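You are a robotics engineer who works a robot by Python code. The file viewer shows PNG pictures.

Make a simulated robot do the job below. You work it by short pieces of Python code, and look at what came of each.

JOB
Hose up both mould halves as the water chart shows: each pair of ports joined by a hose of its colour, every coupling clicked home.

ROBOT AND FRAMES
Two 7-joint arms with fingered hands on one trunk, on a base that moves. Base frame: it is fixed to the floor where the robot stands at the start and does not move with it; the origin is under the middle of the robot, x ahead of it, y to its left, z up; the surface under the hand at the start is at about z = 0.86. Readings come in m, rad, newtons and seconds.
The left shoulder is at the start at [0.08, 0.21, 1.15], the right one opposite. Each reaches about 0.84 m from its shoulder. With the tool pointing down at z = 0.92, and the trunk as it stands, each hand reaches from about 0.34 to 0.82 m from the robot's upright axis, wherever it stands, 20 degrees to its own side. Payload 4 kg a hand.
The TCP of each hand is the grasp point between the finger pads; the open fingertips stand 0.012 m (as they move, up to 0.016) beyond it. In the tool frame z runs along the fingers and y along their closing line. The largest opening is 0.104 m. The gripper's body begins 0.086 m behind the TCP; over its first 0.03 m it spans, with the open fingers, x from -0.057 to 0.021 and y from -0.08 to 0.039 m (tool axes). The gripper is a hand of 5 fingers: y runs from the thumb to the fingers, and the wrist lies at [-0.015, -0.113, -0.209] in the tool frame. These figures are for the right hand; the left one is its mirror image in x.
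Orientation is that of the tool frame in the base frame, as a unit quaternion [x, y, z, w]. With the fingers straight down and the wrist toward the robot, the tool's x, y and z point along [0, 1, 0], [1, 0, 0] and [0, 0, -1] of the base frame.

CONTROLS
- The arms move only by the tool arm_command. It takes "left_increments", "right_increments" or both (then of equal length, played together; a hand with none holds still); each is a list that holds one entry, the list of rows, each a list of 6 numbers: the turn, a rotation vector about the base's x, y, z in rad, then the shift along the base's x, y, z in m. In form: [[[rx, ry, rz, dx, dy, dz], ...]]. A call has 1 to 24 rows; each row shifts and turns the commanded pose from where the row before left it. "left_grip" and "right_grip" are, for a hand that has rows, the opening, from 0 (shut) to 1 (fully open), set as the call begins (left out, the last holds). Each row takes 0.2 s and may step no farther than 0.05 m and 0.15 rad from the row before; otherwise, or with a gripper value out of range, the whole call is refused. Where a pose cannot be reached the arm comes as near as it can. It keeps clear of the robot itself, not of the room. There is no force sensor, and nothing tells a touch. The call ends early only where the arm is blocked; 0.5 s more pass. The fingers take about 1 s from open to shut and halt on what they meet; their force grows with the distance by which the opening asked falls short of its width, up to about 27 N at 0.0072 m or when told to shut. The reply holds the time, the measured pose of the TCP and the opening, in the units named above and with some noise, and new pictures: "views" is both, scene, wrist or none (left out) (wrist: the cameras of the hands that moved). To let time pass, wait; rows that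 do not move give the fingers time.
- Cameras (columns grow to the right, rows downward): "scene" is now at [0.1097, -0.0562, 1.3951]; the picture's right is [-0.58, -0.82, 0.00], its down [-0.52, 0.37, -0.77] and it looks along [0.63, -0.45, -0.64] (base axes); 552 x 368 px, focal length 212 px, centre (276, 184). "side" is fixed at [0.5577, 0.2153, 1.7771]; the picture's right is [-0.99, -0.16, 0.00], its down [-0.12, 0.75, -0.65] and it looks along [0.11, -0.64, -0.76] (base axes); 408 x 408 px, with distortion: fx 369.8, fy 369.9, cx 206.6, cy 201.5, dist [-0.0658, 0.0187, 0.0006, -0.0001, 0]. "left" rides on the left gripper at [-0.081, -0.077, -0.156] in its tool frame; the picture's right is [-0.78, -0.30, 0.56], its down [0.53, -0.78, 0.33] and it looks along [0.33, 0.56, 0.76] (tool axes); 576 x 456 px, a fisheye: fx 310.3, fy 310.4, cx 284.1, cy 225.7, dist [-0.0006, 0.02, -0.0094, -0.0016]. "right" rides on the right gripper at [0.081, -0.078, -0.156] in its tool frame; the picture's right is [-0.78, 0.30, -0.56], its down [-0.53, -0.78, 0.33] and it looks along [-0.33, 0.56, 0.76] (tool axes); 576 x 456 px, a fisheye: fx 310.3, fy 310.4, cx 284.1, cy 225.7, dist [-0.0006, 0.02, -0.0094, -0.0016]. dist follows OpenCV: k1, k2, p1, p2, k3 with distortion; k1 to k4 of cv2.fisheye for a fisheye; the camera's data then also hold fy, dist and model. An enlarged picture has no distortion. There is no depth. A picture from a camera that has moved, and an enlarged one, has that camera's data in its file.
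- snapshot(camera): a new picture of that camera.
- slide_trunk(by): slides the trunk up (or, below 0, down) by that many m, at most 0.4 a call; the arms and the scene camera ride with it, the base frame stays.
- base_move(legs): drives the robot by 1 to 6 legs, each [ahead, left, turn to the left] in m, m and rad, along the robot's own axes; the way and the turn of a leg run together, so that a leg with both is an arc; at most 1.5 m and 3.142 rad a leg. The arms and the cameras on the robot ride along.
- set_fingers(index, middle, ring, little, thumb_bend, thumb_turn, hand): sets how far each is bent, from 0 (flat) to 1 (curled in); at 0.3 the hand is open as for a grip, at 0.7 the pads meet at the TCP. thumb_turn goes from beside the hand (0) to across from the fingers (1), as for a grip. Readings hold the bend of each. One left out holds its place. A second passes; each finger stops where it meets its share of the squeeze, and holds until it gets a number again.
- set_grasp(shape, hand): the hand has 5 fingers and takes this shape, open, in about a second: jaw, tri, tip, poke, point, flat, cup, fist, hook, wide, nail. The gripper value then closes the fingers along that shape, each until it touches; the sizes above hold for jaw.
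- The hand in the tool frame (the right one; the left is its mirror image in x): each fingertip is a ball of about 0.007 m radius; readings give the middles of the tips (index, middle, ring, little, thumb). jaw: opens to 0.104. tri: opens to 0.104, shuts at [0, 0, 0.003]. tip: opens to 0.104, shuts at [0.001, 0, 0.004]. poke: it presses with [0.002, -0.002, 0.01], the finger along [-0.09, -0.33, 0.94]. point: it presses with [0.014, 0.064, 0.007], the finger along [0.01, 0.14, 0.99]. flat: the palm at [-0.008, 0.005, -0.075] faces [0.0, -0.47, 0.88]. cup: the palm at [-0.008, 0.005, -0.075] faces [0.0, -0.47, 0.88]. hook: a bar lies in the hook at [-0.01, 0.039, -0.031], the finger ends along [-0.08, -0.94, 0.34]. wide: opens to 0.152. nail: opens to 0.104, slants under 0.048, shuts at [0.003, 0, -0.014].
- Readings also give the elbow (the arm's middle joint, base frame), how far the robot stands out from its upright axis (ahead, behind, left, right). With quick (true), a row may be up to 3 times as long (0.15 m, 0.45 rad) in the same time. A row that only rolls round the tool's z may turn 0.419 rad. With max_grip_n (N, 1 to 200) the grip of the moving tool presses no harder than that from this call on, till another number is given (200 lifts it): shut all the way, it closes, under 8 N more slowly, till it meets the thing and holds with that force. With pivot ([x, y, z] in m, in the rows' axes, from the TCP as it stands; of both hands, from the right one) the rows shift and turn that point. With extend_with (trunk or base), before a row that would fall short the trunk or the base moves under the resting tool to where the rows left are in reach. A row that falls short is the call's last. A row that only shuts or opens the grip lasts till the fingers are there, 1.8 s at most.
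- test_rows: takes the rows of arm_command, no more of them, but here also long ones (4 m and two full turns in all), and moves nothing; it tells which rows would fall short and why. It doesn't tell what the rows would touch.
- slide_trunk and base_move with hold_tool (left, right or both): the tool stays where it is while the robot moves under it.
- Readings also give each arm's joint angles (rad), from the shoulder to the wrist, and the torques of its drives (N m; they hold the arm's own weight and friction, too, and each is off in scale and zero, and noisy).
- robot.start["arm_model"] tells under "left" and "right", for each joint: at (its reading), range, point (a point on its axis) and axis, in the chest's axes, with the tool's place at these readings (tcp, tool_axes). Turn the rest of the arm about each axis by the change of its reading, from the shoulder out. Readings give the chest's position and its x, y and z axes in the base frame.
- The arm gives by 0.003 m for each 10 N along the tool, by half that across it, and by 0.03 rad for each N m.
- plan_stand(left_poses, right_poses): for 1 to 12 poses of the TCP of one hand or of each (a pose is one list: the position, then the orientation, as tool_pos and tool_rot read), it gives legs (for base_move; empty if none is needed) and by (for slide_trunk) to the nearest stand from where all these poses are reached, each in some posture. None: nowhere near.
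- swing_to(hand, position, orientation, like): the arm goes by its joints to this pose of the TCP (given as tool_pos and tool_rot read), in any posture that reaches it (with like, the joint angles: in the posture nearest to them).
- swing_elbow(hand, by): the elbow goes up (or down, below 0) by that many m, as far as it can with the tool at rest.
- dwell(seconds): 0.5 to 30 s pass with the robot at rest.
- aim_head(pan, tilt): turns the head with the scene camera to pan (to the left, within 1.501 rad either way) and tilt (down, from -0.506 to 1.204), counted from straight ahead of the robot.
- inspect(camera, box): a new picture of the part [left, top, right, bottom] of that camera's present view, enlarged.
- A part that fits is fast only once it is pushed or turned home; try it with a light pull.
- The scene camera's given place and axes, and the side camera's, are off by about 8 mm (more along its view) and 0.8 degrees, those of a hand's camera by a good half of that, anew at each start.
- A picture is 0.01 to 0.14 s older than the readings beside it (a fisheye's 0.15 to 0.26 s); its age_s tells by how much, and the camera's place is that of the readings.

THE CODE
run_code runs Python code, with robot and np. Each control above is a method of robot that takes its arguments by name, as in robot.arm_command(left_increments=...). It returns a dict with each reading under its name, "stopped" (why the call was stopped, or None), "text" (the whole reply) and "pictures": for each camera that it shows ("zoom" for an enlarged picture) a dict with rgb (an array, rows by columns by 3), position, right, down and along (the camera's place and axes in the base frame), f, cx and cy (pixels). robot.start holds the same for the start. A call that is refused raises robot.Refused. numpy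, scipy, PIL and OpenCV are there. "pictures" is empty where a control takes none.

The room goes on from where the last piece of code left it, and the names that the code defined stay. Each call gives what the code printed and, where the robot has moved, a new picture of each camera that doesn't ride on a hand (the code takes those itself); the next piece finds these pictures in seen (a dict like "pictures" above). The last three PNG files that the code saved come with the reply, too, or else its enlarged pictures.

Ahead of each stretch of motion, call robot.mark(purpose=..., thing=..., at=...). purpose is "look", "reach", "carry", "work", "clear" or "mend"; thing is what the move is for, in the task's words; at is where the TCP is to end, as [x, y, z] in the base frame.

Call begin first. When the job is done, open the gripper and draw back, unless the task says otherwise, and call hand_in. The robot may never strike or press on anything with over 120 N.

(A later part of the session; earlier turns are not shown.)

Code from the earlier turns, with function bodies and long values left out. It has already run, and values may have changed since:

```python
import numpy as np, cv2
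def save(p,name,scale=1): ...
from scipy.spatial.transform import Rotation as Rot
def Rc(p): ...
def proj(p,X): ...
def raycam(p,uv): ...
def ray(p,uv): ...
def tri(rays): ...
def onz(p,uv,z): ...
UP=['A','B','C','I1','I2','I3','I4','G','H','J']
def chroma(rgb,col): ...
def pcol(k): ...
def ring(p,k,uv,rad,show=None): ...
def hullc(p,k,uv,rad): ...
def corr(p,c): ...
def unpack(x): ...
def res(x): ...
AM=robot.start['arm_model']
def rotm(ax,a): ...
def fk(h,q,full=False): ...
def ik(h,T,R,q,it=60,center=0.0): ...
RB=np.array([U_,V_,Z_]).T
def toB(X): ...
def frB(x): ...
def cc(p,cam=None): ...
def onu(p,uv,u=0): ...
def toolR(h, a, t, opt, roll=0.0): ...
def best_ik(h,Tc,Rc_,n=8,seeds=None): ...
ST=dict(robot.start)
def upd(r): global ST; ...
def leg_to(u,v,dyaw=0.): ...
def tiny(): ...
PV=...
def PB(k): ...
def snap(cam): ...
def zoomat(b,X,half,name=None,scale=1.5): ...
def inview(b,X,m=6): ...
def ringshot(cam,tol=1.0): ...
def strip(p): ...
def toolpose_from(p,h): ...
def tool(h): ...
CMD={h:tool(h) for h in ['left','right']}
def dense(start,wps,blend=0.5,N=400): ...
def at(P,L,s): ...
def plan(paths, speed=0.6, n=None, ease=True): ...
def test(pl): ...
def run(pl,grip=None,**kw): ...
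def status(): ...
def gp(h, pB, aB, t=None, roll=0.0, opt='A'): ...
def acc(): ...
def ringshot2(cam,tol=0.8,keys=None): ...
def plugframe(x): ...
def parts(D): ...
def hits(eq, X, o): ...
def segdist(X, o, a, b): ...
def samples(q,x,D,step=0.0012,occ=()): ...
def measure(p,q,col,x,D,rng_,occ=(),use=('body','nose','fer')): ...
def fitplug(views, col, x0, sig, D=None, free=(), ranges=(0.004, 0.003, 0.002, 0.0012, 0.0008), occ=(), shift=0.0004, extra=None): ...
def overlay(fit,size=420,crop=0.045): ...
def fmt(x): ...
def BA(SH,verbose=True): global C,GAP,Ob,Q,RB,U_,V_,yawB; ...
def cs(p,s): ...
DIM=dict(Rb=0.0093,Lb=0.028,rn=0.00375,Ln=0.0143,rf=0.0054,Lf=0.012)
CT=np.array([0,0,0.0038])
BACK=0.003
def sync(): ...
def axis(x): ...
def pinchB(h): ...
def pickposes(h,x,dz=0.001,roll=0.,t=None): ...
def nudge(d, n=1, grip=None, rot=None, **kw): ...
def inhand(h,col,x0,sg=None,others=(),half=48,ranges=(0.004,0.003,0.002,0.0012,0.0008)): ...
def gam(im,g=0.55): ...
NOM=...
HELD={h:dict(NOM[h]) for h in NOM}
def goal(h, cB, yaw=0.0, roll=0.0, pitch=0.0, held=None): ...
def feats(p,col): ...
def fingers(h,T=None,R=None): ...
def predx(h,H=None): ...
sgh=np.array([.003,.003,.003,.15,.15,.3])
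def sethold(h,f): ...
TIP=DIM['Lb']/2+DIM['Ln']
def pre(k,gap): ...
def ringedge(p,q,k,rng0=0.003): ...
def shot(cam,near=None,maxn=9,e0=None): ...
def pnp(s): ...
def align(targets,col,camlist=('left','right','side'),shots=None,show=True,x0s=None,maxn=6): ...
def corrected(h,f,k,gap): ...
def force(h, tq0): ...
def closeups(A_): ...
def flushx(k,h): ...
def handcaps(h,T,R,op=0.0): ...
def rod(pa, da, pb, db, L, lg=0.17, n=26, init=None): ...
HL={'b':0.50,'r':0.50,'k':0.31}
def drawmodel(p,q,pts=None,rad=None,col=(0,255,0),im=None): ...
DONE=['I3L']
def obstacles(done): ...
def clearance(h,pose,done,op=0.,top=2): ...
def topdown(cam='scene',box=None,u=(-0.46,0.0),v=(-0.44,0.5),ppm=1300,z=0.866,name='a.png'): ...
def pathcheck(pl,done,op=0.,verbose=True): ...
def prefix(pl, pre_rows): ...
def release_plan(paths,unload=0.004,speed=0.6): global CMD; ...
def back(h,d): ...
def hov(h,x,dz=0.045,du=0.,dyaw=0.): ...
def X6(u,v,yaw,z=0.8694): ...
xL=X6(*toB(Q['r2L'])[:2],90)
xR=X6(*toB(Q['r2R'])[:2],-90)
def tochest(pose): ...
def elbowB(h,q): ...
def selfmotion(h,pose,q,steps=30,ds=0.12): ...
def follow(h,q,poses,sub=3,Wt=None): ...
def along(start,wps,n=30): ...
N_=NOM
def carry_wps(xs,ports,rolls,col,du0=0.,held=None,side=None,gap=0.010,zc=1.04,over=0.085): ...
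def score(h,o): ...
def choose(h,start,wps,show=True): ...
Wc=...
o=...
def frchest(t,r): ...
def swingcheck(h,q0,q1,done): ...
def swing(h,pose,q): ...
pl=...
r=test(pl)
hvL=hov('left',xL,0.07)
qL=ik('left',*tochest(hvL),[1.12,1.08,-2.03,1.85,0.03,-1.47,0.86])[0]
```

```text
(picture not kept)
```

```python
robot.mark(purpose='reach',thing='left coupling of a red hose',at=frB(xL[:3]).tolist())
swing('left',hvL,qL); status(); acc()
sgt=np.array([.006,.006,.0015,.15,.04,.25])
def ontable(h,col,x0,others=(),rng=(0.008,0.005,0.003,0.002,0.0012,0.0008),sg=None):
    b=snap(h); T,R=toolpose_from(b,h); d=np.linalg.norm(frB(x0[:3])-b['position']); p=zoomat(b,frB(x0[:3]),max(48,310*0.042/d)); vs=[(p,cc(p))]; shf=[1e-5]
    for o in others:
        p=zoomat(snap(o),frB(x0[:3]),{'side':34,'scene':46}.get(o,48)); vs.append((p,cc(p))); shf.append(0.0015)
    f=fitplug(vs,col,x0,sgt if sg is None else sg,occ=fingers(h,T,R),shift=shf,ranges=rng); print(h,fmt(f['x']),f['inl'],(f['sh']*1000).round(1)); return f
fL=ontable('left','r',xL); fR=ontable('right','r',xR)
save(np.hstack([overlay(fL,400,0.04),overlay(fR,400,0.04)]),'a.png')
save(np.hstack([snap('left')['rgb'],snap('right')['rgb']]),'b.png',1.2)
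```

```text
left tcp [-0.2255  0.3471  0.9416] err mm [-1.7  0.  -0.7] rot err deg [-0.02  0.06 -0.16] w 0.0301 elbow [-0.51  0.47  1.15] q [ 1.14  1.09 -1.95  1.92  0.06 -1.52  0.78]
right tcp [-0.2383 -0.1857  0.9251] err mm [1.  5.1 2.8] rot err deg [-0.32  0.19  0.23] w 0.0303 elbow [-0.47 -0.34  1.05] q [ 0.69  0.7  -1.71  1.81 -0.22 -1.84  0.71]
left u -0.2235 v 0.3511 z 0.8696 yaw 89.4 pitch -0.4 roll -0.4 [(89, 89)] [-0. -0.]
right u -0.2211 v -0.1963 z 0.8694 yaw -89.6 pitch -0.0 roll -0.1 [(84, 84)] [0. 0.]
at 42 s; pictures: scene, side, a.png, b.png
```

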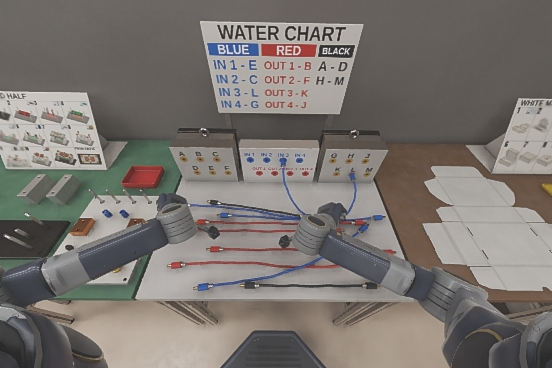

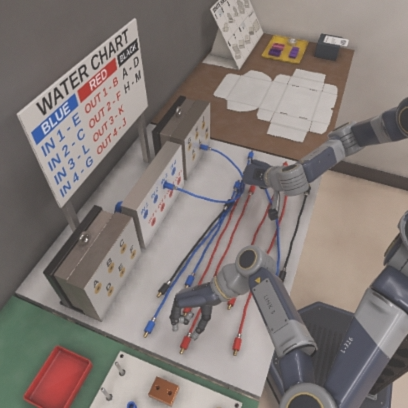

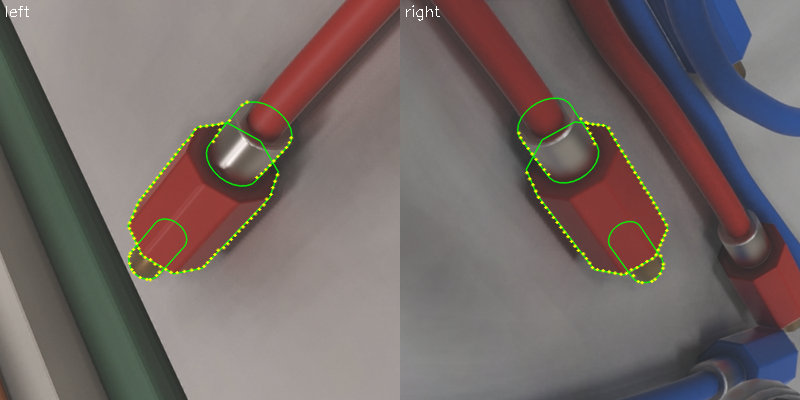

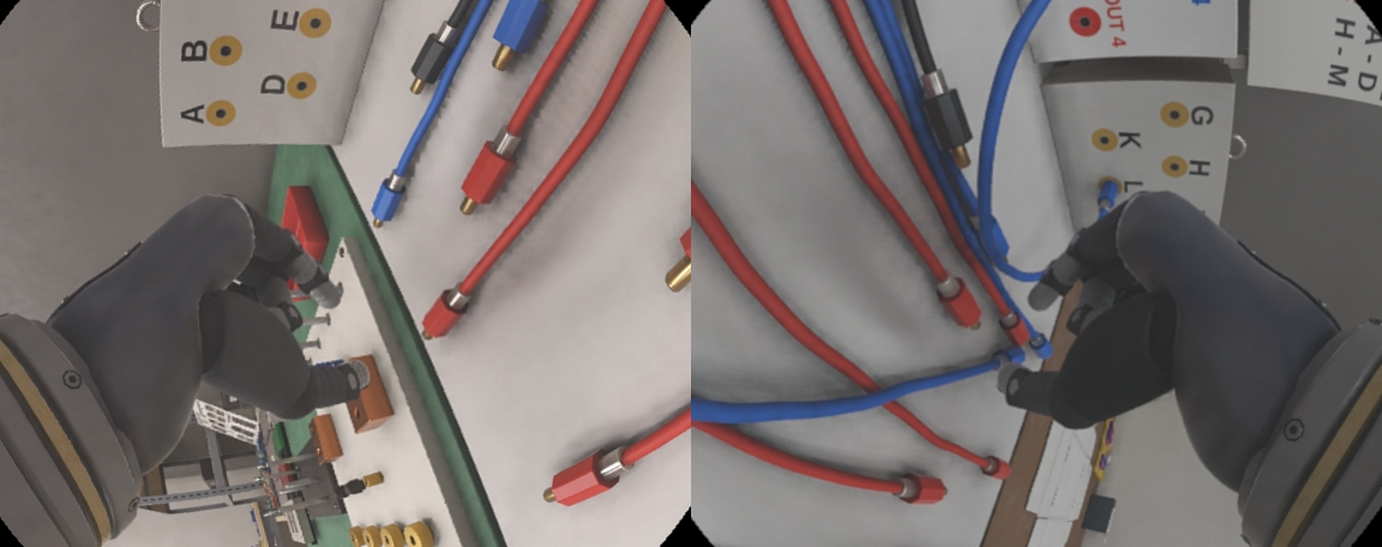

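```python
def grasp(xs,du=None,tol=0.0012,lat=None):
    sync(); du=du or {}; lat=lat or {}; tg={}; paths={}
    for h,x in xs.items():
        a=axis(x); a[2]=0; a/=np.linalg.norm(a); p=x[:3]-a*BACK+[0,0,0.0003]; tg[h]=(p,a); d=du.get(h,0.); l=lat.get(h,0.)
        paths[h]=[gp(h,p+[d*0.85+l,0,0.028],a),gp(h,p+[d*0.35+l,0,0.012],a),gp(h,p+[l,0,0],a)]
    pl=plan(paths,speed=0.28); run(pl); fix={}
    for h,(p,a) in tg.items():
        T,R=tool(h); e=toB(T+R@CT)-p-[lat.get(h,0.),0,0]; print(h,'pinch error mm',(e*1000).round(1))
        if abs(e[2])>tol or np.linalg.norm(e[:2])>0.003: fix[h]=-e
    if fix: nudge(fix); print('corrected',list(fix))
def close(hs,col):
    nudge({h:[0,0,0] for h in hs},grip={h:0 for h in hs}); ims=[]; out={}
    for h in hs:
        f=inhand(h,col,predx(h,NOM[h]),sgh); out[h]=f; sethold(h,f); print(h,'w',ST[h+'_grip_width'],fmt(f['x']),f['inl'],'in tool',(f['ct']*1000).round(1),f['Rt'][:,0].round(3)); ims.append(gam(overlay(f,380,0.035),0.7))
    save(np.hstack(ims),'a.png'); return out
xL,xR=fL['x'],fR['x']
grasp({'left':xL,'right':xR},du={'right':-0.016})
ims=[]
for h in ['left','right']:
    b=snap(h); T,R=toolpose_from(b,h); ims.append(gam(zoomat(b,T,80)['rgb'],0.7))
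save(np.hstack(ims),'a.png',0.8)
```

```text
left pinch error mm [ 2.1 -1.4 -0. ]
right pinch error mm [-1.9  0.5  0.8]
at 44 s; pictures: scene, side, a.png
```

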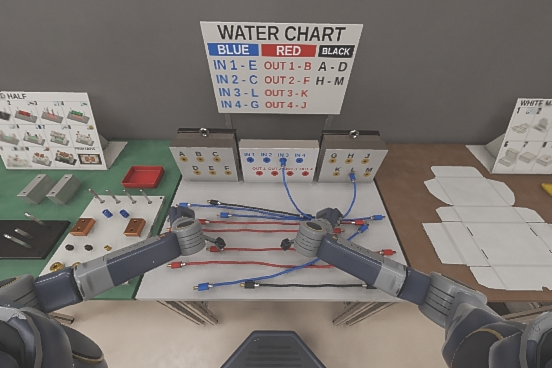

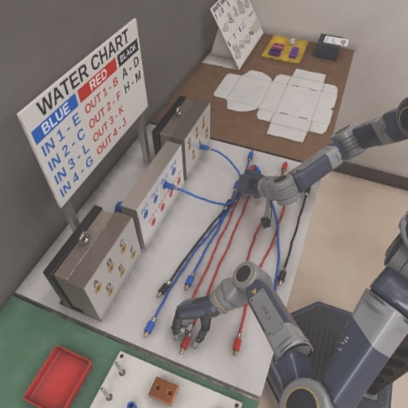

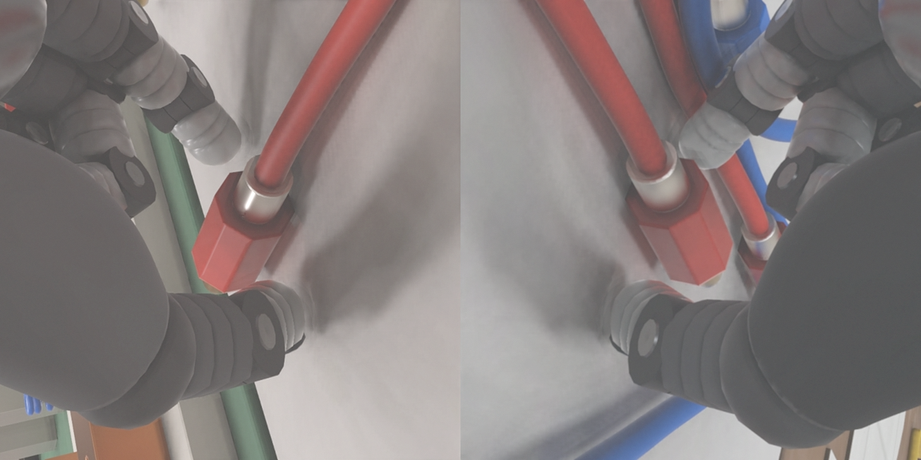

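```python
G=close(['left','right'],'r')
HELD={h:dict(ct=np.array([s*0.003,-0.0005,0.0078]),at=np.array([s*0.796,-0.038,0.604])) for h,s in (('left',1),('right',-1))}
TYP={h:dict(HELD[h]) for h in HELD}
sync(); TG={'left':'O3','right':'K'}
Wc=carry_wps({'left':xL,'right':xR},TG,{'left':-33,'right':0},'r',du0=-0.03,side={'left':-0.014})
for h in Wc: Wc[h][0]=(CMD[h][0]+RB@[-0.03,-0.003 if h=='left' else 0.003,0.045],CMD[h][1])
pl=plan(Wc,speed=0.6); pathcheck(pl,DONE); r=test(pl); print(r['text'][:300])
for h in pl: print(h,score(h,follow(h,ST[h+'_joint angles'],pl[h][1])))
```

```text
left w 0.0112 u -0.2220 v 0.3510 z 0.8702 yaw 87.8 pitch -0.7 roll 0.4 [(38, 39)] in tool [2.5 0.  5.8] [0.756 0.034 0.654]
right w 0.007 u -0.2223 v -0.1932 z 0.8702 yaw -88.6 pitch -0.1 roll 0.0 [(44, 44)] in tool [-0.5 -0.7  4.5] [-0.765  0.012  0.644]
left 27 rows [(6, 'hose I3L', 'thumb', 26), (27, 'plug I3', 'thumb', 24), (32, 'face', 'little', 26), (39, 'table', 'middle', 0)]
right 27 rows [(-9, 'hose I3L', 'index', 0), (30, 'plug L', 'thumb', 26), (32, 'face', 'little', 26), (39, 'table', 'middle', 0)]
hands apart 63
every row is in reach
left fingertips at the last pose, as now bent (base frame): [[0.742, -0.543, 0.908], [0.715, -0.549, 0.957], [0.723, -0.557, 0.973], [0.726, -0.564, 0.984], [0.747, -0.523, 0.923]]
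right fingertips at the last pose, as now bent (base frame): [[0.706, -0.698, 0.913], [0.679, -0.
left {'s': np.float64(0.3455944578077672), 'mg': np.float64(0.42), 'j6': np.float64(0.9), 'elz': np.float64(1.12), 'inn': np.float64(0.19), 'err': np.float64(0.0), 'qend': array([-0.15,  1.31, -1.68,  0.75,  1.12, -0.9 , -0.9 ])}
right {'s': np.float64(0.19328639783081342), 'mg': np.float64(0.19), 'j6': np.float64(0.58), 'elz': np.float64(1.05), 'inn': np.float64(0.35), 'err': np.float64(0.0), 'qend': array([ 0.84,  1.1 , -1.49,  0.99,  1.94, -0.84, -2.06])}
at 45 s; pictures: scene, side, a.png
```

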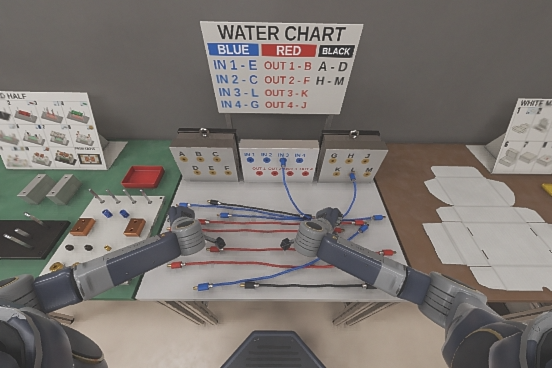

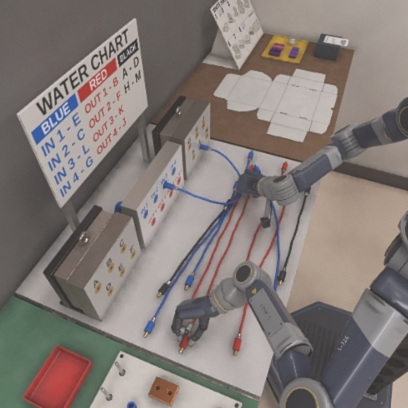

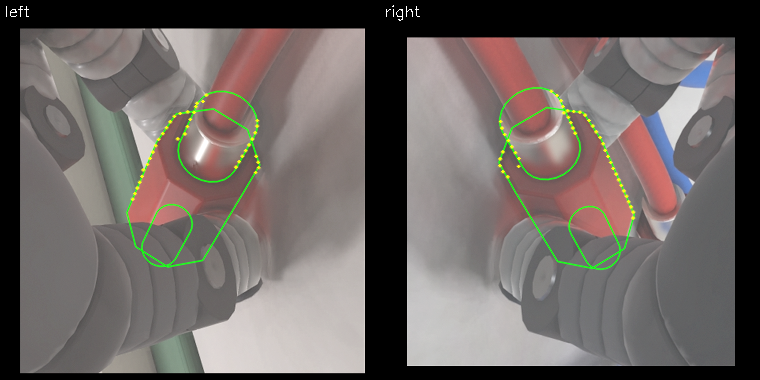

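```python
robot.mark(purpose='carry',thing='red hose to OUT 3 and K',at=frB(pre('K',0.01)).tolist())
run(pl); status(); acc()
A_,sh_=align(TG,'r',maxn=5)
save(np.hstack([sh_['left']['b']['rgb'],sh_['right']['b']['rgb']]),'b.png',1.2)
```

```text
left tcp [-0.0469 -0.0447  0.9187] err mm [-1.4  2.8  0.2] rot err deg [-0.05  0.47 -0.01] w 0.0121 elbow [-0.32  0.2   1.21] q [-0.12  1.31 -1.67  0.78  1.11 -0.9  -0.89]
right tcp [-0.0485 -0.2319  0.9176] err mm [-3.1 -5.1 -1.8] rot err deg [-0.03  0.34 -0.05] w 0.0053 elbow [-0.45 -0.42  1.15] q [ 0.86  1.11 -1.52  1.01  1.95 -0.83 -2.04]
left O3 tip mm [-9.8  0.2 -0.8] front [-24.1   0.2  -0.3] yaw 0.1 pitch -2.2 [(46, 46), (26, 27), (68, 68)] sh [ 0.1 -0.1  0.1  0.1 -0.1 -0. ] in tool [3.8 0.9 7. ] [ 0.781 -0.021  0.625]
right K tip mm [-14.4  -4.    0.9] front [-28.5  -3.6  -1. ] yaw -1.5 pitch 7.4 [(50, 50), (63, 67), (13, 13)] sh [ 0.3 -0.   0.1 -0.   0.   0.2] in tool [-1.4 -0.3  8.1] [-0.869 -0.062  0.49 ]
at 53 s; pictures: scene, side, a.png, b.png
```

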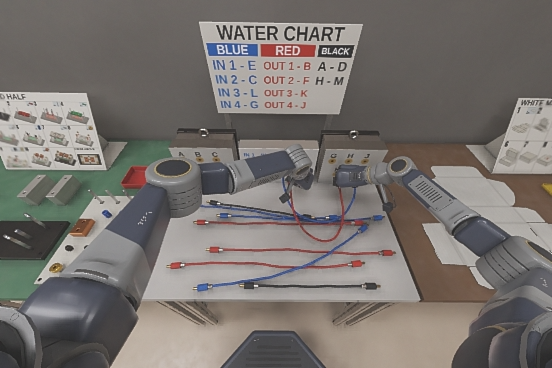

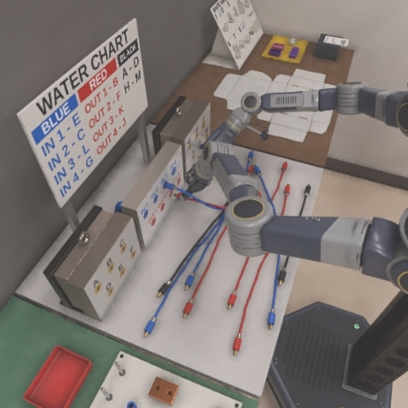

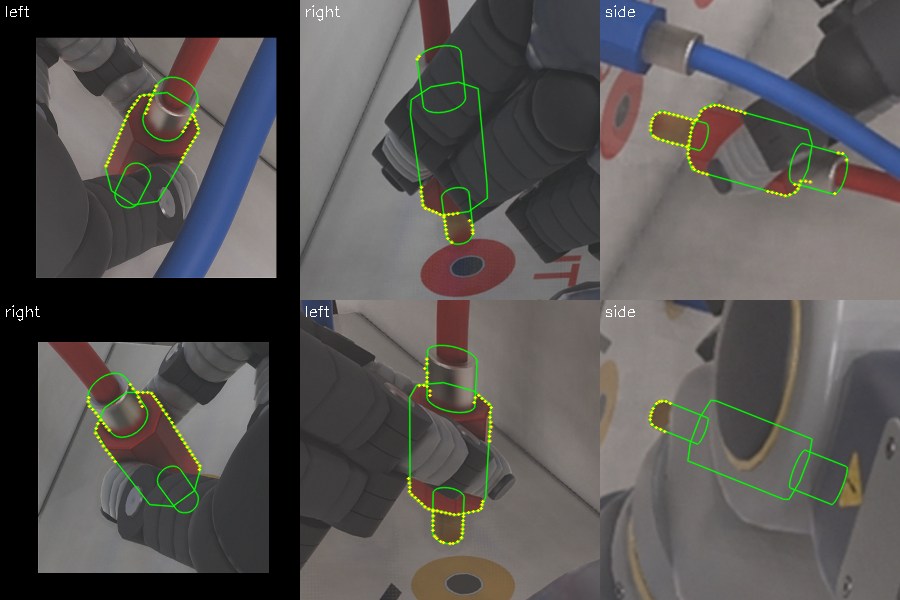

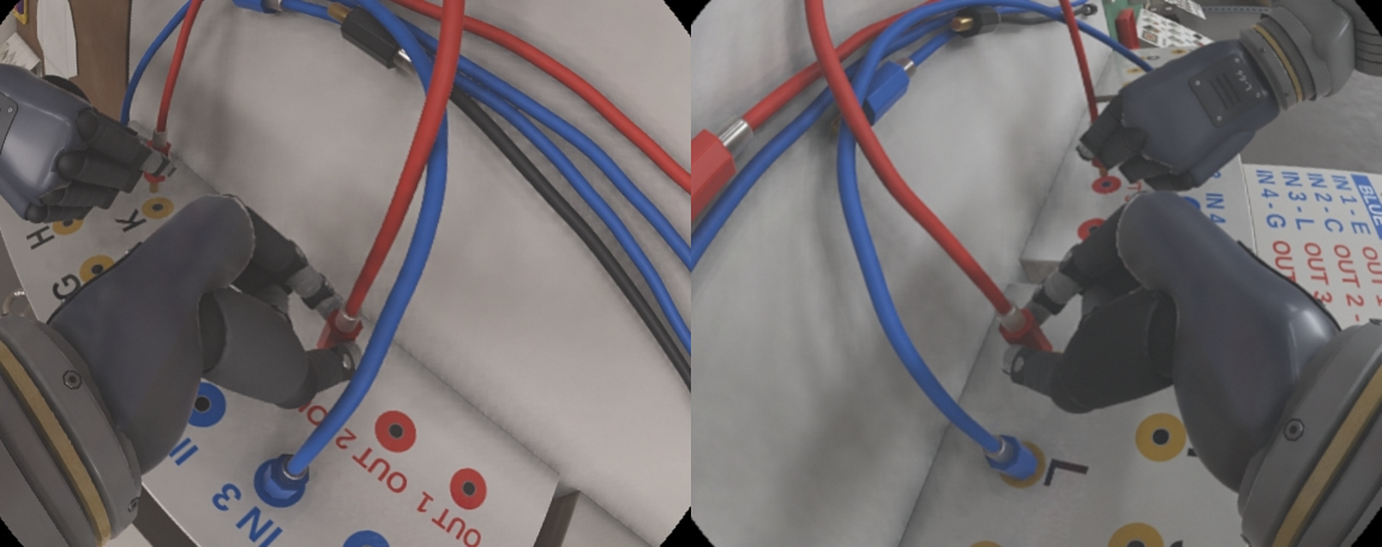

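```python
for h in TG: print(h,ST[h+'_fingertips'][0],ST[h+'_fingertips'][4],ST[h+'_bend'])
f=A_['right']; c,Rp=plugframe(f['x']); 
for h in TG:
    f=A_[h]; ft=np.array(ST[h+'_fingertips']); print(h,'tips in plug frame',((ft[0]-f['ct'])@f['Rt']*1000).round(1),((ft[4]-f['ct'])@f['Rt']*1000).round(1),'roll',np.degrees(f['x'][5]))
f=dict(A_['right']); f['views']=f['views'][:2]; f['Ms']=[[],[]]; save(gam(overlay(f,640,0.035),0.6),'a.png')
```

```text
left [-0.0004, 0.0126, 0.0041] [0.0006, -0.0145, 0.003] [0.65, 1.0, 1.0, 1.0, 0.65, 1.0]
right [0.0004, 0.012, 0.0048] [0.0007, -0.0137, 0.0032] [0.63, 1.0, 1.0, 1.0, 0.66, 1.0]
left tips in plug frame [-5.3 -8.2 -8.2] [-4.7 10.4 11.5] roll -10.565467780634494
right tips in plug frame [-4.  12.   2.5] [ -3.4 -13.7   2.6] roll -1.8493237950463732
at 53 s; pictures: a.png
```

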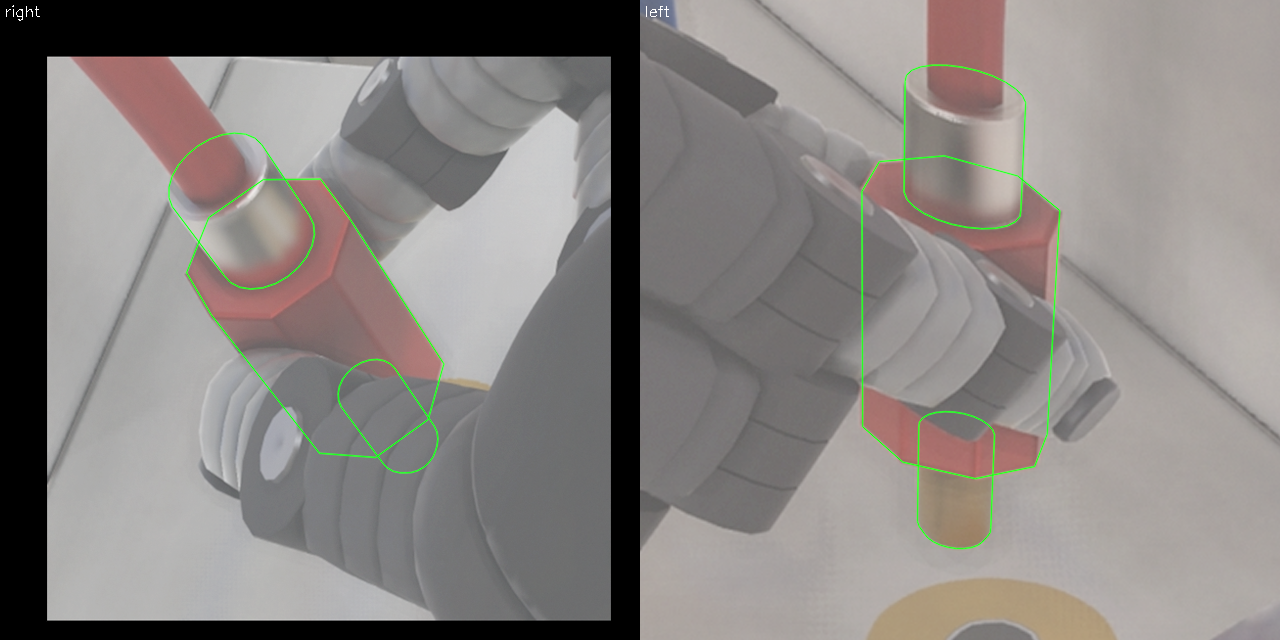

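```python
def posed(h,f,k,tipB,pitch=0.):
    # command that brings the measured plug's tip to tipB (from the port) with zero yaw and this pitch
    x=f['x']; a=RB@axis(x); a2=RB@np.array([np.cos(pitch),0,np.sin(pitch)]); w=np.cross(a,a2); dR=rotm(w,np.arctan2(np.linalg.norm(w),a@a2)) if np.linalg.norm(w)>1e-9 else np.eye(3)
    c=frB(x[:3]); c2=frB(PB(k)+tipB)-a2*TIP; T,R=f.get('cmd',CMD[h]); T0=f['T']
    return T+(c2+dR@(T0-c)-T0),dR@R
for h in TG: A_[h]['cmd']=CMD[h]; sethold(h,A_[h])
pR=A_['right']['x'][4]
robot.mark(purpose='work',thing='red couplings into OUT 3 and K',at=frB([-0.022,PV['K'],0.92]).tolist())
run(plan({'left':[posed('left',A_['left'],'O3',np.array([-0.003,0,0]))],'right':[posed('right',A_['right'],'K',np.array([-0.003,0,0]),pR)]},n=2,ease=False))
A_,sh_=align(TG,'r',maxn=4)
```

```text
left O3 tip mm [-3.3 -0.9 -0.4] front [-17.6  -0.6  -0.2] yaw -1.1 pitch -0.7 [(45, 46), (25, 25), (64, 65)] sh [ 0.1 -0.1  0.   0.1 -0.   0. ] in tool [4.  0.7 7.4] [ 0.779 -0.004  0.627]
right K tip mm [-2.6  2.5 -0.1] front [-16.7   1.   -1.9] yaw 5.8 pitch 7.2 [(48, 48), (65, 68), (45, 45)] sh [ 0.1 -0.1 -0.1  0.1  0.1  0.1] in tool [-2.3 -0.4  7.9] [-0.869  0.039  0.493]
at 55 s; pictures: scene, side, a.png
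```

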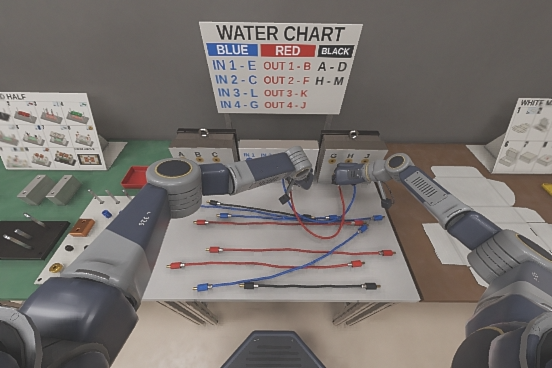

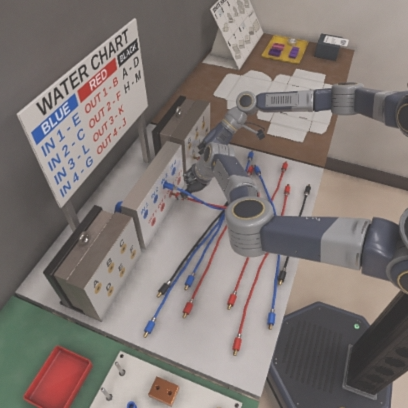

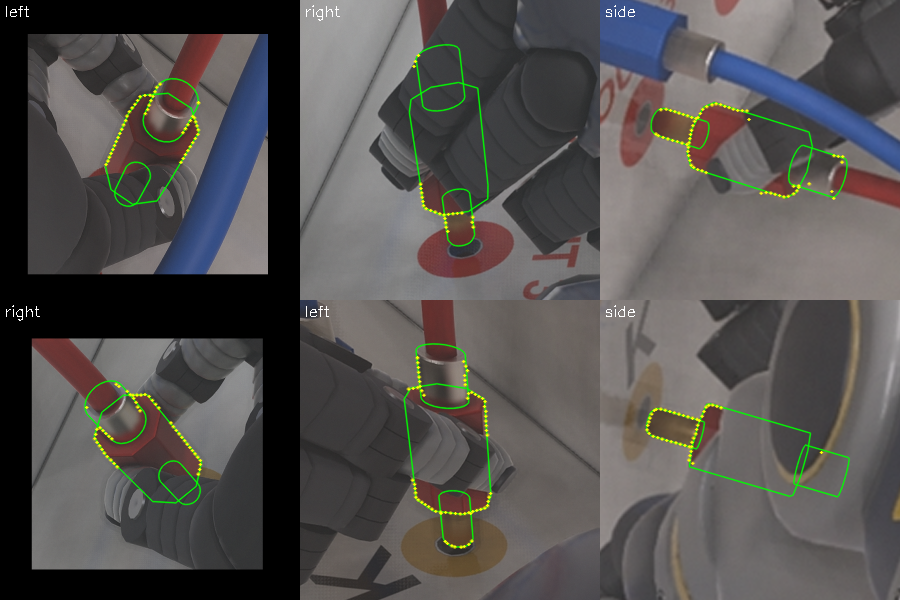

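```python
for h in TG: sethold(h,A_[h])
nudge({'left':[0.002,0.0009,0.0004],'right':[0.0013,-0.0022,0.0001]},n=1)
A_,sh_=align(TG,'r',maxn=4); print(ST['right_grip_width'],ST['right_fingertips'][0],ST['right_fingertips'][4])
```

```text
left O3 tip mm [-1.7 -0.4 -0.4] front [-16.   -0.1  -0.1] yaw -1.2 pitch -1.1 [(45, 47), (22, 22), (58, 59)] sh [ 0.1 -0.1  0.  -0.  -0.2 -0.1] in tool [4.  0.6 7.5] [0.775 0.001 0.632]
right K tip mm [-0.7  0.2 -0.8] front [-14.8  -1.3  -2.6] yaw 6.0 pitch 7.1 [(49, 49), (64, 67), (41, 42)] sh [ 0.1 -0.2 -0.1 -0.  -0.   0. ] in tool [-2.4 -0.4  8.1] [-0.868  0.044  0.494]
0.0059 [0.0008, 0.0118, 0.0046] [-0.0006, -0.0149, 0.0032]
at 57 s; pictures: scene, side, a.png
```

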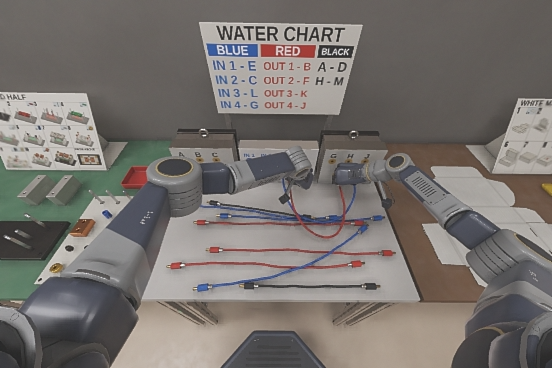

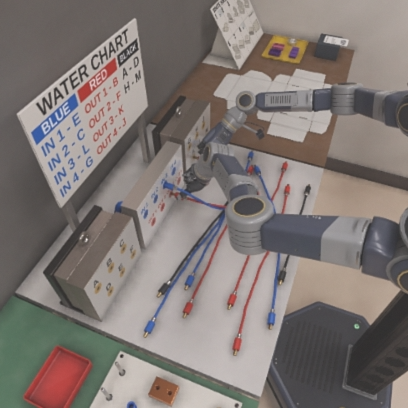

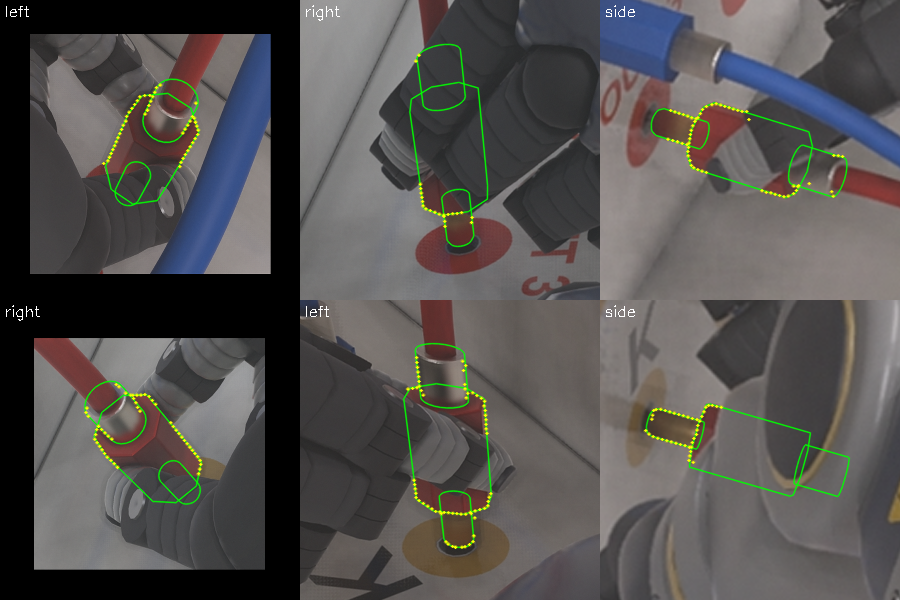

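```python
def about(pose,d,rv=(0,0,0)):
    # shift by d and turn by rv (deg, bench axes) about the pinch point
    T,R=pose; c=T+R@CT; dR=Rot.from_rotvec(RB@np.radians(rv)).as_matrix(); return c+RB@np.array(d)+dR@(T-c),dR@R
TQ0={h:np.array(ST[h+'_joint torques']) for h in TG}; T0={h:tool(h) for h in TG}
for h in TG: sethold(h,A_[h])
run(plan({'left':[about(CMD['left'],[0.005,0.0004,0.0004]),about(CMD['left'],[0.009,-0.0001,0.0])],
          'right':[about(CMD['right'],[0.0045,0.0003,0.0013]),about(CMD['right'],[0.008,0.003,0.0047],[0,-2,-3])]},n=4,ease=False))
def report():
    for h in TG: print(h,'moved',((tool(h)[0]-T0[h][0])@RB*1000).round(1),'force',force(h,TQ0[h]).round(1),ST[h+'_grip_width'])
report()
# from here on the outline fit leaves out whatever lies at or behind the face
_samples=samples
def samples(q,x,D,step=0.0012,occ=()):
    sm,ppm=_samples(q,x,D,step,occ); c,R=plugframe(x); PT=parts(D)
    return [s for s in sm if toB(c+R@(PT[s[0]][s[1]]*(1-s[3])+PT[s[0]][s[2]]*s[3]))[0]<(-0.001 if s[0]=='nose' else FRONTCUT)],ppm
FRONTCUT=-0.003
def onaxis(k,h,front):
    x=predx(h); x[:3]=PB(k)+[front-DIM['Lb']/2,0,0]; x[3:5]=0; return x
A_,sh_=align(TG,'r',maxn=4,x0s={h:onaxis(k,h,-0.007) for h,k in TG.items()})
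```

```text
left moved [ 6.9 -0.7  0. ] force [ 5.5 -2.6 -2.7] 0.0119
right moved [6.9 4.3 3.9] force [4.7 2.6 1.9] 0.0051
left O3 tip mm [ 4.4  0.1 -0.3] front [-9.9  0.5 -0.1] yaw -1.5 pitch -0.7 [(40, 41), (13, 14), (48, 49)] sh [ 0.2 -0.2 -0.  -0.1 -0.2 -0.4] in tool [2.1 0.4 7. ] [0.781 0.003 0.624]
right K tip mm [4.4 0.  0. ] front [-9.9 -0.1 -0.1] yaw 0.7 pitch 0.8 [(46, 46), (51, 56), (16, 16)] sh [0.1 0.  0.  0.1 0.1 0.1] in tool [-0.9 -1.   7.7] [-0.789  0.003  0.615]
at 58 s; pictures: scene, side, a.png
```

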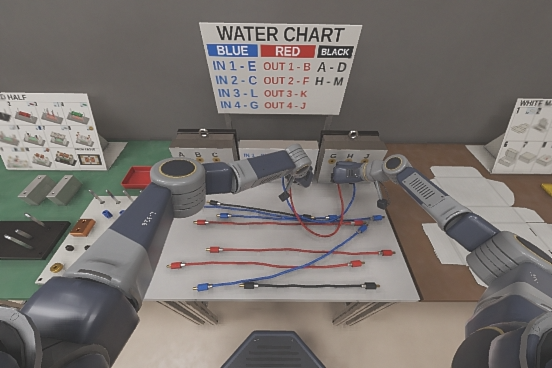

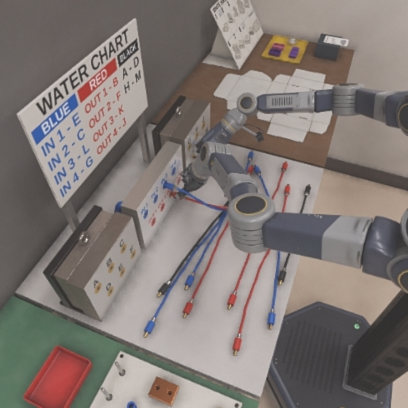

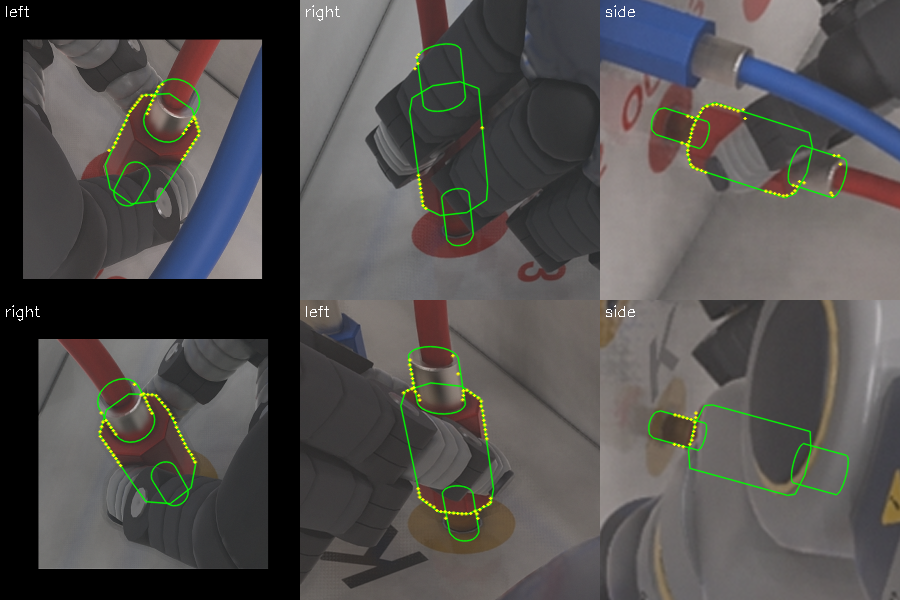

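```python
for h in TG: sethold(h,A_[h])
nudge({'left':[0.017,0.001,0.0003],'right':[0.0163,-0.001,0.0]},n=5); report()
def seated(TG,col,cl=('left','right','side')):
    A,s=align(TG,col,camlist=cl,maxn=4,x0s={h:onaxis(k,h,-0.0005) for h,k in TG.items()},show=False); ims=[]
    for h,k in TG.items():
        f=dict(A[h]); x=f['x'].copy(); x[:3]=PB(k)-[DIM['Lb']/2,0,0]; f['x']=x; f['sh']=f['sh']*0; f['Ms']=[[] for _ in f['Ms']]; ims.append(gam(overlay(f,330,0.033),0.65))
    w=max(i.shape[1] for i in ims); save(np.vstack([np.pad(i,((0,0),(0,w-i.shape[1]),(0,0))) for i in ims]),'a.png'); return A
A_=seated(TG,'r')
```

```text
left moved [17.8 -2.3  1. ] force [12.4 -1.2  0.4] 0.0108
right moved [17.4  2.9  3.5] force [13.4  2.   0.4] 0.0047
left O3 tip mm [14.6 -2.3 -5.6] front [ 0.3 -2.  -4.1] yaw -1.4 pitch -6.0 [(35, 41), (8, 8), (19, 22)] sh [ 0.3 -0.2 -0.  -0.  -0.3 -0.3] in tool [2.5 3.6 9.9] [0.732 0.046 0.679]
right K tip mm [12.2 -0.   0.3] front [-2.1 -0.1 -0. ] yaw 0.3 pitch 1.3 [(46, 47), (27, 31), (1, 1)] sh [0.1 0.1 0.2 0.  0.  0. ] in tool [ 0.2 -1.2  6.8] [-0.796 -0.004  0.605]
at 59 s; pictures: scene, side, a.png
```

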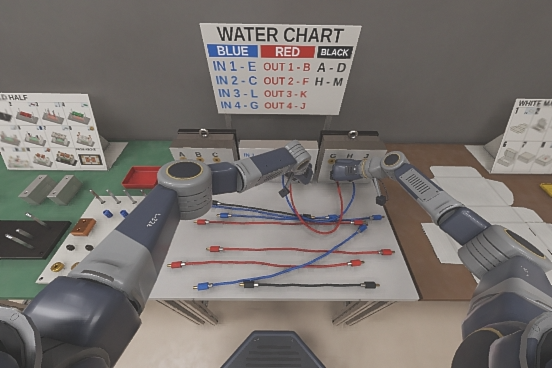

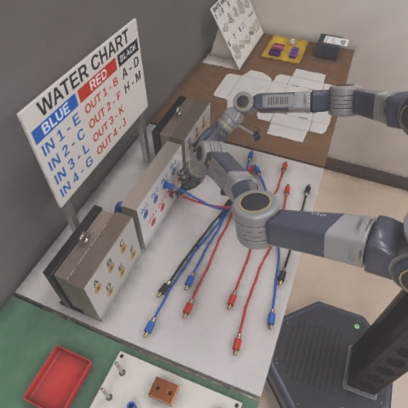

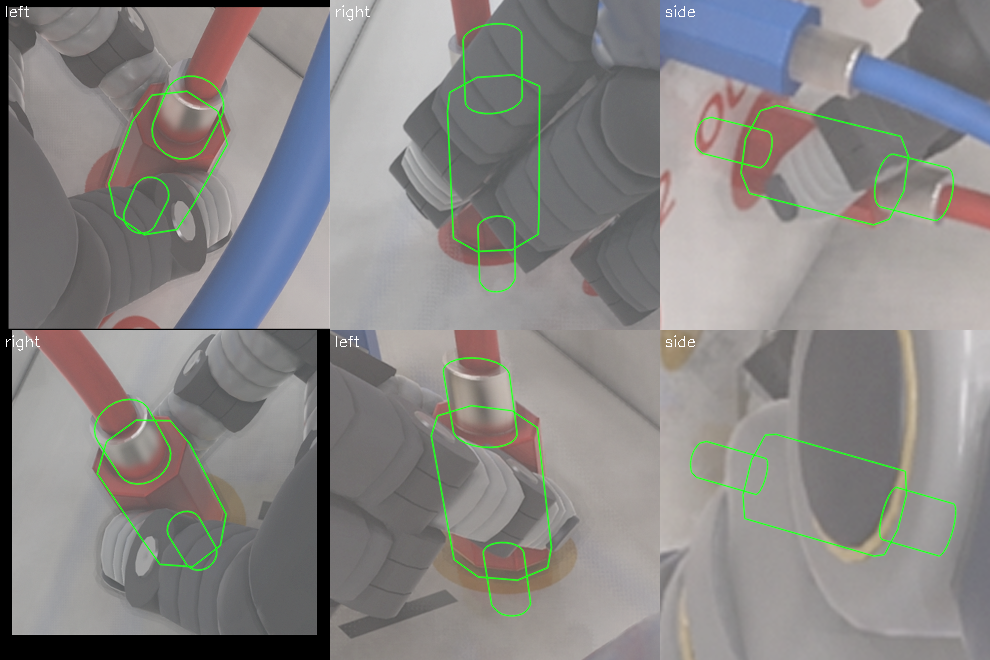

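```python
RINGMASK=None
def samples(q,x,D,step=0.0012,occ=()):
    sm,ppm=_samples(q,x,D,step,occ); c,R=plugframe(x); PT=parts(D); out=[]; o=toB(q['position'])
    for s in sm:
        X=toB(c+R@(PT[s[0]][s[1]]*(1-s[3])+PT[s[0]][s[2]]*s[3]))
        if X[0]>(-0.001 if s[0]=='nose' else FRONTCUT): continue
        if RINGMASK is not None and s[0]=='body':
            Y=o+(X-o)*(-o[0])/(X[0]-o[0])
            if np.linalg.norm((Y-PB(RINGMASK))[1:])<0.0155: continue
        out.append(s)
    return out,ppm
def seated(TG,col,cl=('left','right','side'),front=-0.001,shots=None):
    global RINGMASK
    shots=shots or {c:shot(c,near=list(TG.values()),maxn=4) for c in cl}; ims=[]; out={}
    for h,k in TG.items():
        x0=onaxis(k,h,front); vs=[]
        for c in [h]+[c for c in shots if c!=h]:
            s=shots[c]
            if not inview(s['b'],frB(x0[:3]),10): continue
            p=zoomat(s['b'],frB(x0[:3]),{'side':34,'scene':46}.get(c,48)); vs.append((p,cs(p,s)))
        RINGMASK=k if pcol(k)[0]==col else None; T,R=tool(h)
        ex=lambda x:((x[:3]+axis(x)*(TIP-0.006)-PB(k))[1:]/0.0002)
        f=fitplug(vs,col,x0,np.array([.004,.002,.002,.04,.04,.3]),occ=fingers(h,T,R),shift=0.00025,extra=ex,ranges=(0.003,0.002,0.0012,0.0008)); RINGMASK=None
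        x=f['x']; f['front']=x[:3]+axis(x)*DIM['Lb']/2-PB(k); c_,Rp=plugframe(x); q1=vs[0][1]; q0=cc(vs[0][0]); M=Rc(q0)@Rc(q1).T
        f['ct']=R.T@(q0['position']+M@(c_-q1['position'])-T); f['Rt']=R.T@M@Rp; out[h]=f
        print(h,k,'front mm',(f['front']*1000).round(1),'sd',round(f['sd'][0]*1000,2),'yaw %.1f pitch %.1f'%tuple(np.degrees(x[3:5])),f['inl'],'in tool',(f['ct']*1000).round(1),f['Rt'][:,0].round(3))
        g=dict(f); x=x.copy(); x[0]=-DIM['Lb']/2; g['x']=x; g['Ms']=[[] for _ in f['Ms']]; ims.append(gam(overlay(g,330,0.033),0.65))
    w=max(i.shape[1] for i in ims); save(np.vstack([np.pad(i,((0,0),(0,w-i.shape[1]),(0,0))) for i in ims]),'a.png'); return out
A_=seated(TG,'r')
nudge({'left':[0.004,0.0005,0.0],'right':[0.0045,-0.0003,0.0]},n=2); report()
A_=seated(TG,'r')
```

```text
left O3 front mm [-0.4 -0.2 -0.2] sd 0.32 yaw 1.5 pitch 0.5 [(35, 39), (5, 5), (21, 22)] in tool [2.7 1.5 8.3] [ 0.777 -0.059  0.627]
right K front mm [-2.1 -0.1 -0.1] sd 0.23 yaw 0.5 pitch 1.1 [(46, 47), (26, 30), (0, 0)] in tool [ 0.2 -1.2  6.9] [-0.794 -0.001  0.608]
DEVIATION 0.013304186463938553 time_s: 60.2
left_tool_pos: [0.7688, -0.5403, 0.9202]
left_tool_rot: [0.889, -0.206, 0.34, -0.227]
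left_grip_width: 0.0108
left_shape: tip
left_bend: [0.66, 1.0, 1.0, 1.0, 0.65, 1.0]
left_fingertips: [[-0.0023, 0.0123, 0.004], [0.0081, -0.0017, -0.0586], [0.0249, -0.0046, -0.0662], [0.0368, -0.0063, -0.0712], [-0.0033, -0.0131, 0.0029]]
left_joint angles: [-0.202, 1.3, -1.644, 0.574, 1.182, -0.836, -1.04]
left_joint torques: [3.46, 24.28, 1.39, -3.51, -2.33, 2.74, -0.63]
left_elbow: [0.5273, -0.2536, 1.2015]
right_tool_pos: [0.7314, -0.7141, 0.9188]
right_tool_rot: [0.096, 0.94, -0.037, 0.325]
right_grip_width: 0.0045
right_shape: tip
right_bend: [0.65, 1.0, 1.0, 1.0, 0.66, 1.0]
right_fingertips: [[0.0007, 0.0105, 0.0048], [-0.0081, -0.0022, -0.0589], [-0.025, -0.0041, -0.0659], [-0.037, -0.0042, -0.0708], [0.0024, -0.0154, 0.0029]]
right_joint angles: [0.73, 1.112, -1.44, 0.846, 1.955, -0.829, -2.093]
right_joint torques: [-1.64, 18.47, 8.56, 2.54, 0.97, 4.06, -0.71]
right_elbow: [0.3022, -0.7904, 1.1459]
left joints allow a turn about the tool's z of: [0.349, -2.094]
right joints allow a turn about the tool's z of: [3.142, -1.92]
trunk travel left (down, up): [-0.655, 0.185]
robot x, y, heading: [0.1274, -0.3396, -0.228]
stands out: [0.689, 0.27, 0.285, 0.477]
chest position: [0.1265, -0.3392, 1.2817]
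chest axes: [[0.9752, -0.2215, 0.0025], [0.2215, 0.9752, 0.0013], [-0.0027, -0.0007, 1.0]]
head pan, tilt: [0.0, 0.85]
Traceback (most recent call last):
  File "code54", line 31, in <module>
    nudge({'left':[0.004,0.0005,0.0],'right':[0.0045,-0.0003,0.0]},n=2); report()
    ~~~~~^^^^^^^^^^^^^^^^^^^^^^^^^^^^^^^^^^^^^^^^^^^^^^^^^^^^^^^^^^^^^^
  File "code24", line 8, in nudge
    return run(plan(paths,n=n,ease=False),grip=grip,**kw)
  File "code16", line 59, in run
    raise RuntimeError('move ended short')
RuntimeError: move ended short
at 60 s; pictures: scene, side, a.png
```

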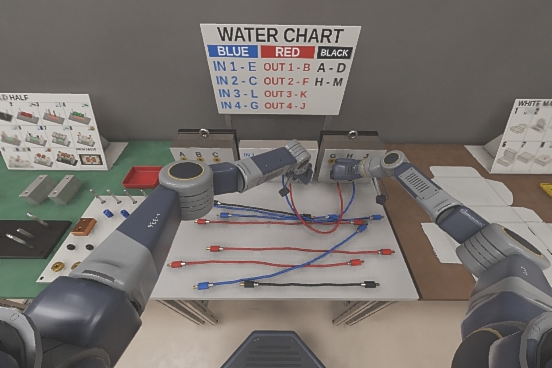

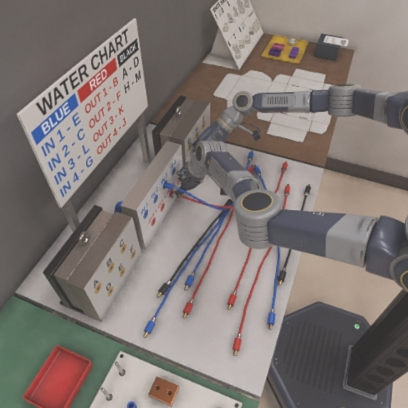

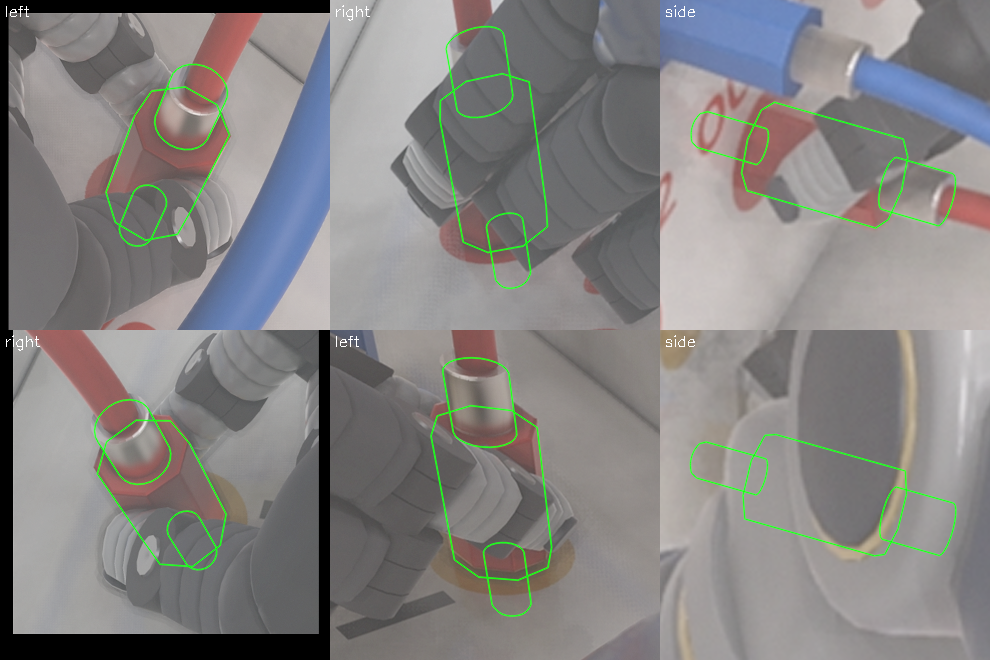

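```python
DEVTOL=0.012
def run(pl,grip=None,tol=None,**kw):
    n=len(next(iter(pl.values()))[0]); k=int(np.ceil(n/24)); m=int(np.ceil(n/k)); grip=grip or {}
    for i in range(0,n,m):
        a={h+'_increments':[pl[h][0][i:i+m]] for h in pl}
        if i==0: a.update({h+'_grip':float(g) for h,g in grip.items()})
        r=upd(robot.arm_command(**a,**kw))
        for h in pl: CMD[h]=pl[h][1][min(i+m,n)-1]
        dev=max(np.linalg.norm(np.array(r[h+'_tool_pos'])-CMD[h][0]) for h in pl)
        if r.get('stopped') or dev>(tol or 0.02):
            print('DEVIATION',dev,r['text'][:400])
            raise RuntimeError('move ended short')
    return r
report(); A_=seated(TG,'r')
```

```text
left moved [18.6 -2.3  1.3] force [15.3 -0.4  1.9] 0.0108
right moved [17.3  2.5  4.7] force [21.1  1.4 -0.6] 0.0045
left O3 front mm [ 0.3 -0.1 -0.1] sd 0.28 yaw 0.6 pitch 0.1 [(35, 37), (7, 7), (21, 21)] in tool [1.3 1.1 6.8] [ 0.78  -0.041  0.625]
right K front mm [-0.1  0.1 -0. ] sd 0.23 yaw 0.1 pitch 0.7 [(42, 44), (30, 33), (0, 0)] in tool [ 0.3 -0.9  7.3] [-0.791 -0.011  0.611]
at 60 s; pictures: a.png
```

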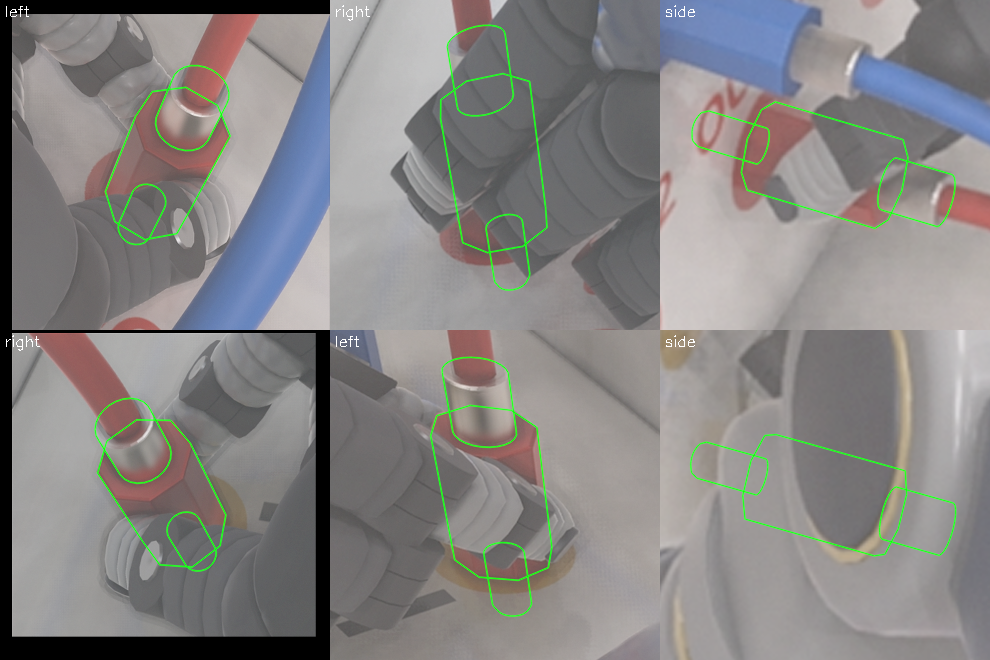

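```python
nudge({'left':[-0.0175,-0.0012,-0.0003],'right':[-0.0168,0.001,0.0]},n=3,tol=0.03); report(); A_=seated(TG,'r'); DONE.append('O3K')
topdown(name='b.png');
```

```text
left moved [14.   1.2  0.1] force [-3.9  0.2  0.2] 0.0103
right moved [15.2  3.3  4.1] force [-5.   0.6  0. ] 0.0044
left O3 front mm [ 0.2  0.1 -0.2] sd 0.34 yaw -0.2 pitch 0.4 [(34, 34), (2, 2), (21, 22)] in tool [4.5 1.3 7.4] [ 0.783 -0.026  0.621]
right K front mm [ 0.   0.1 -0. ] sd 0.23 yaw -0.1 pitch 1.0 [(42, 45), (30, 31), (0, 0)] in tool [-1.6 -0.9  8.2] [-0.788 -0.008  0.616]
at 61 s; pictures: scene, side, a.png, b.png
```

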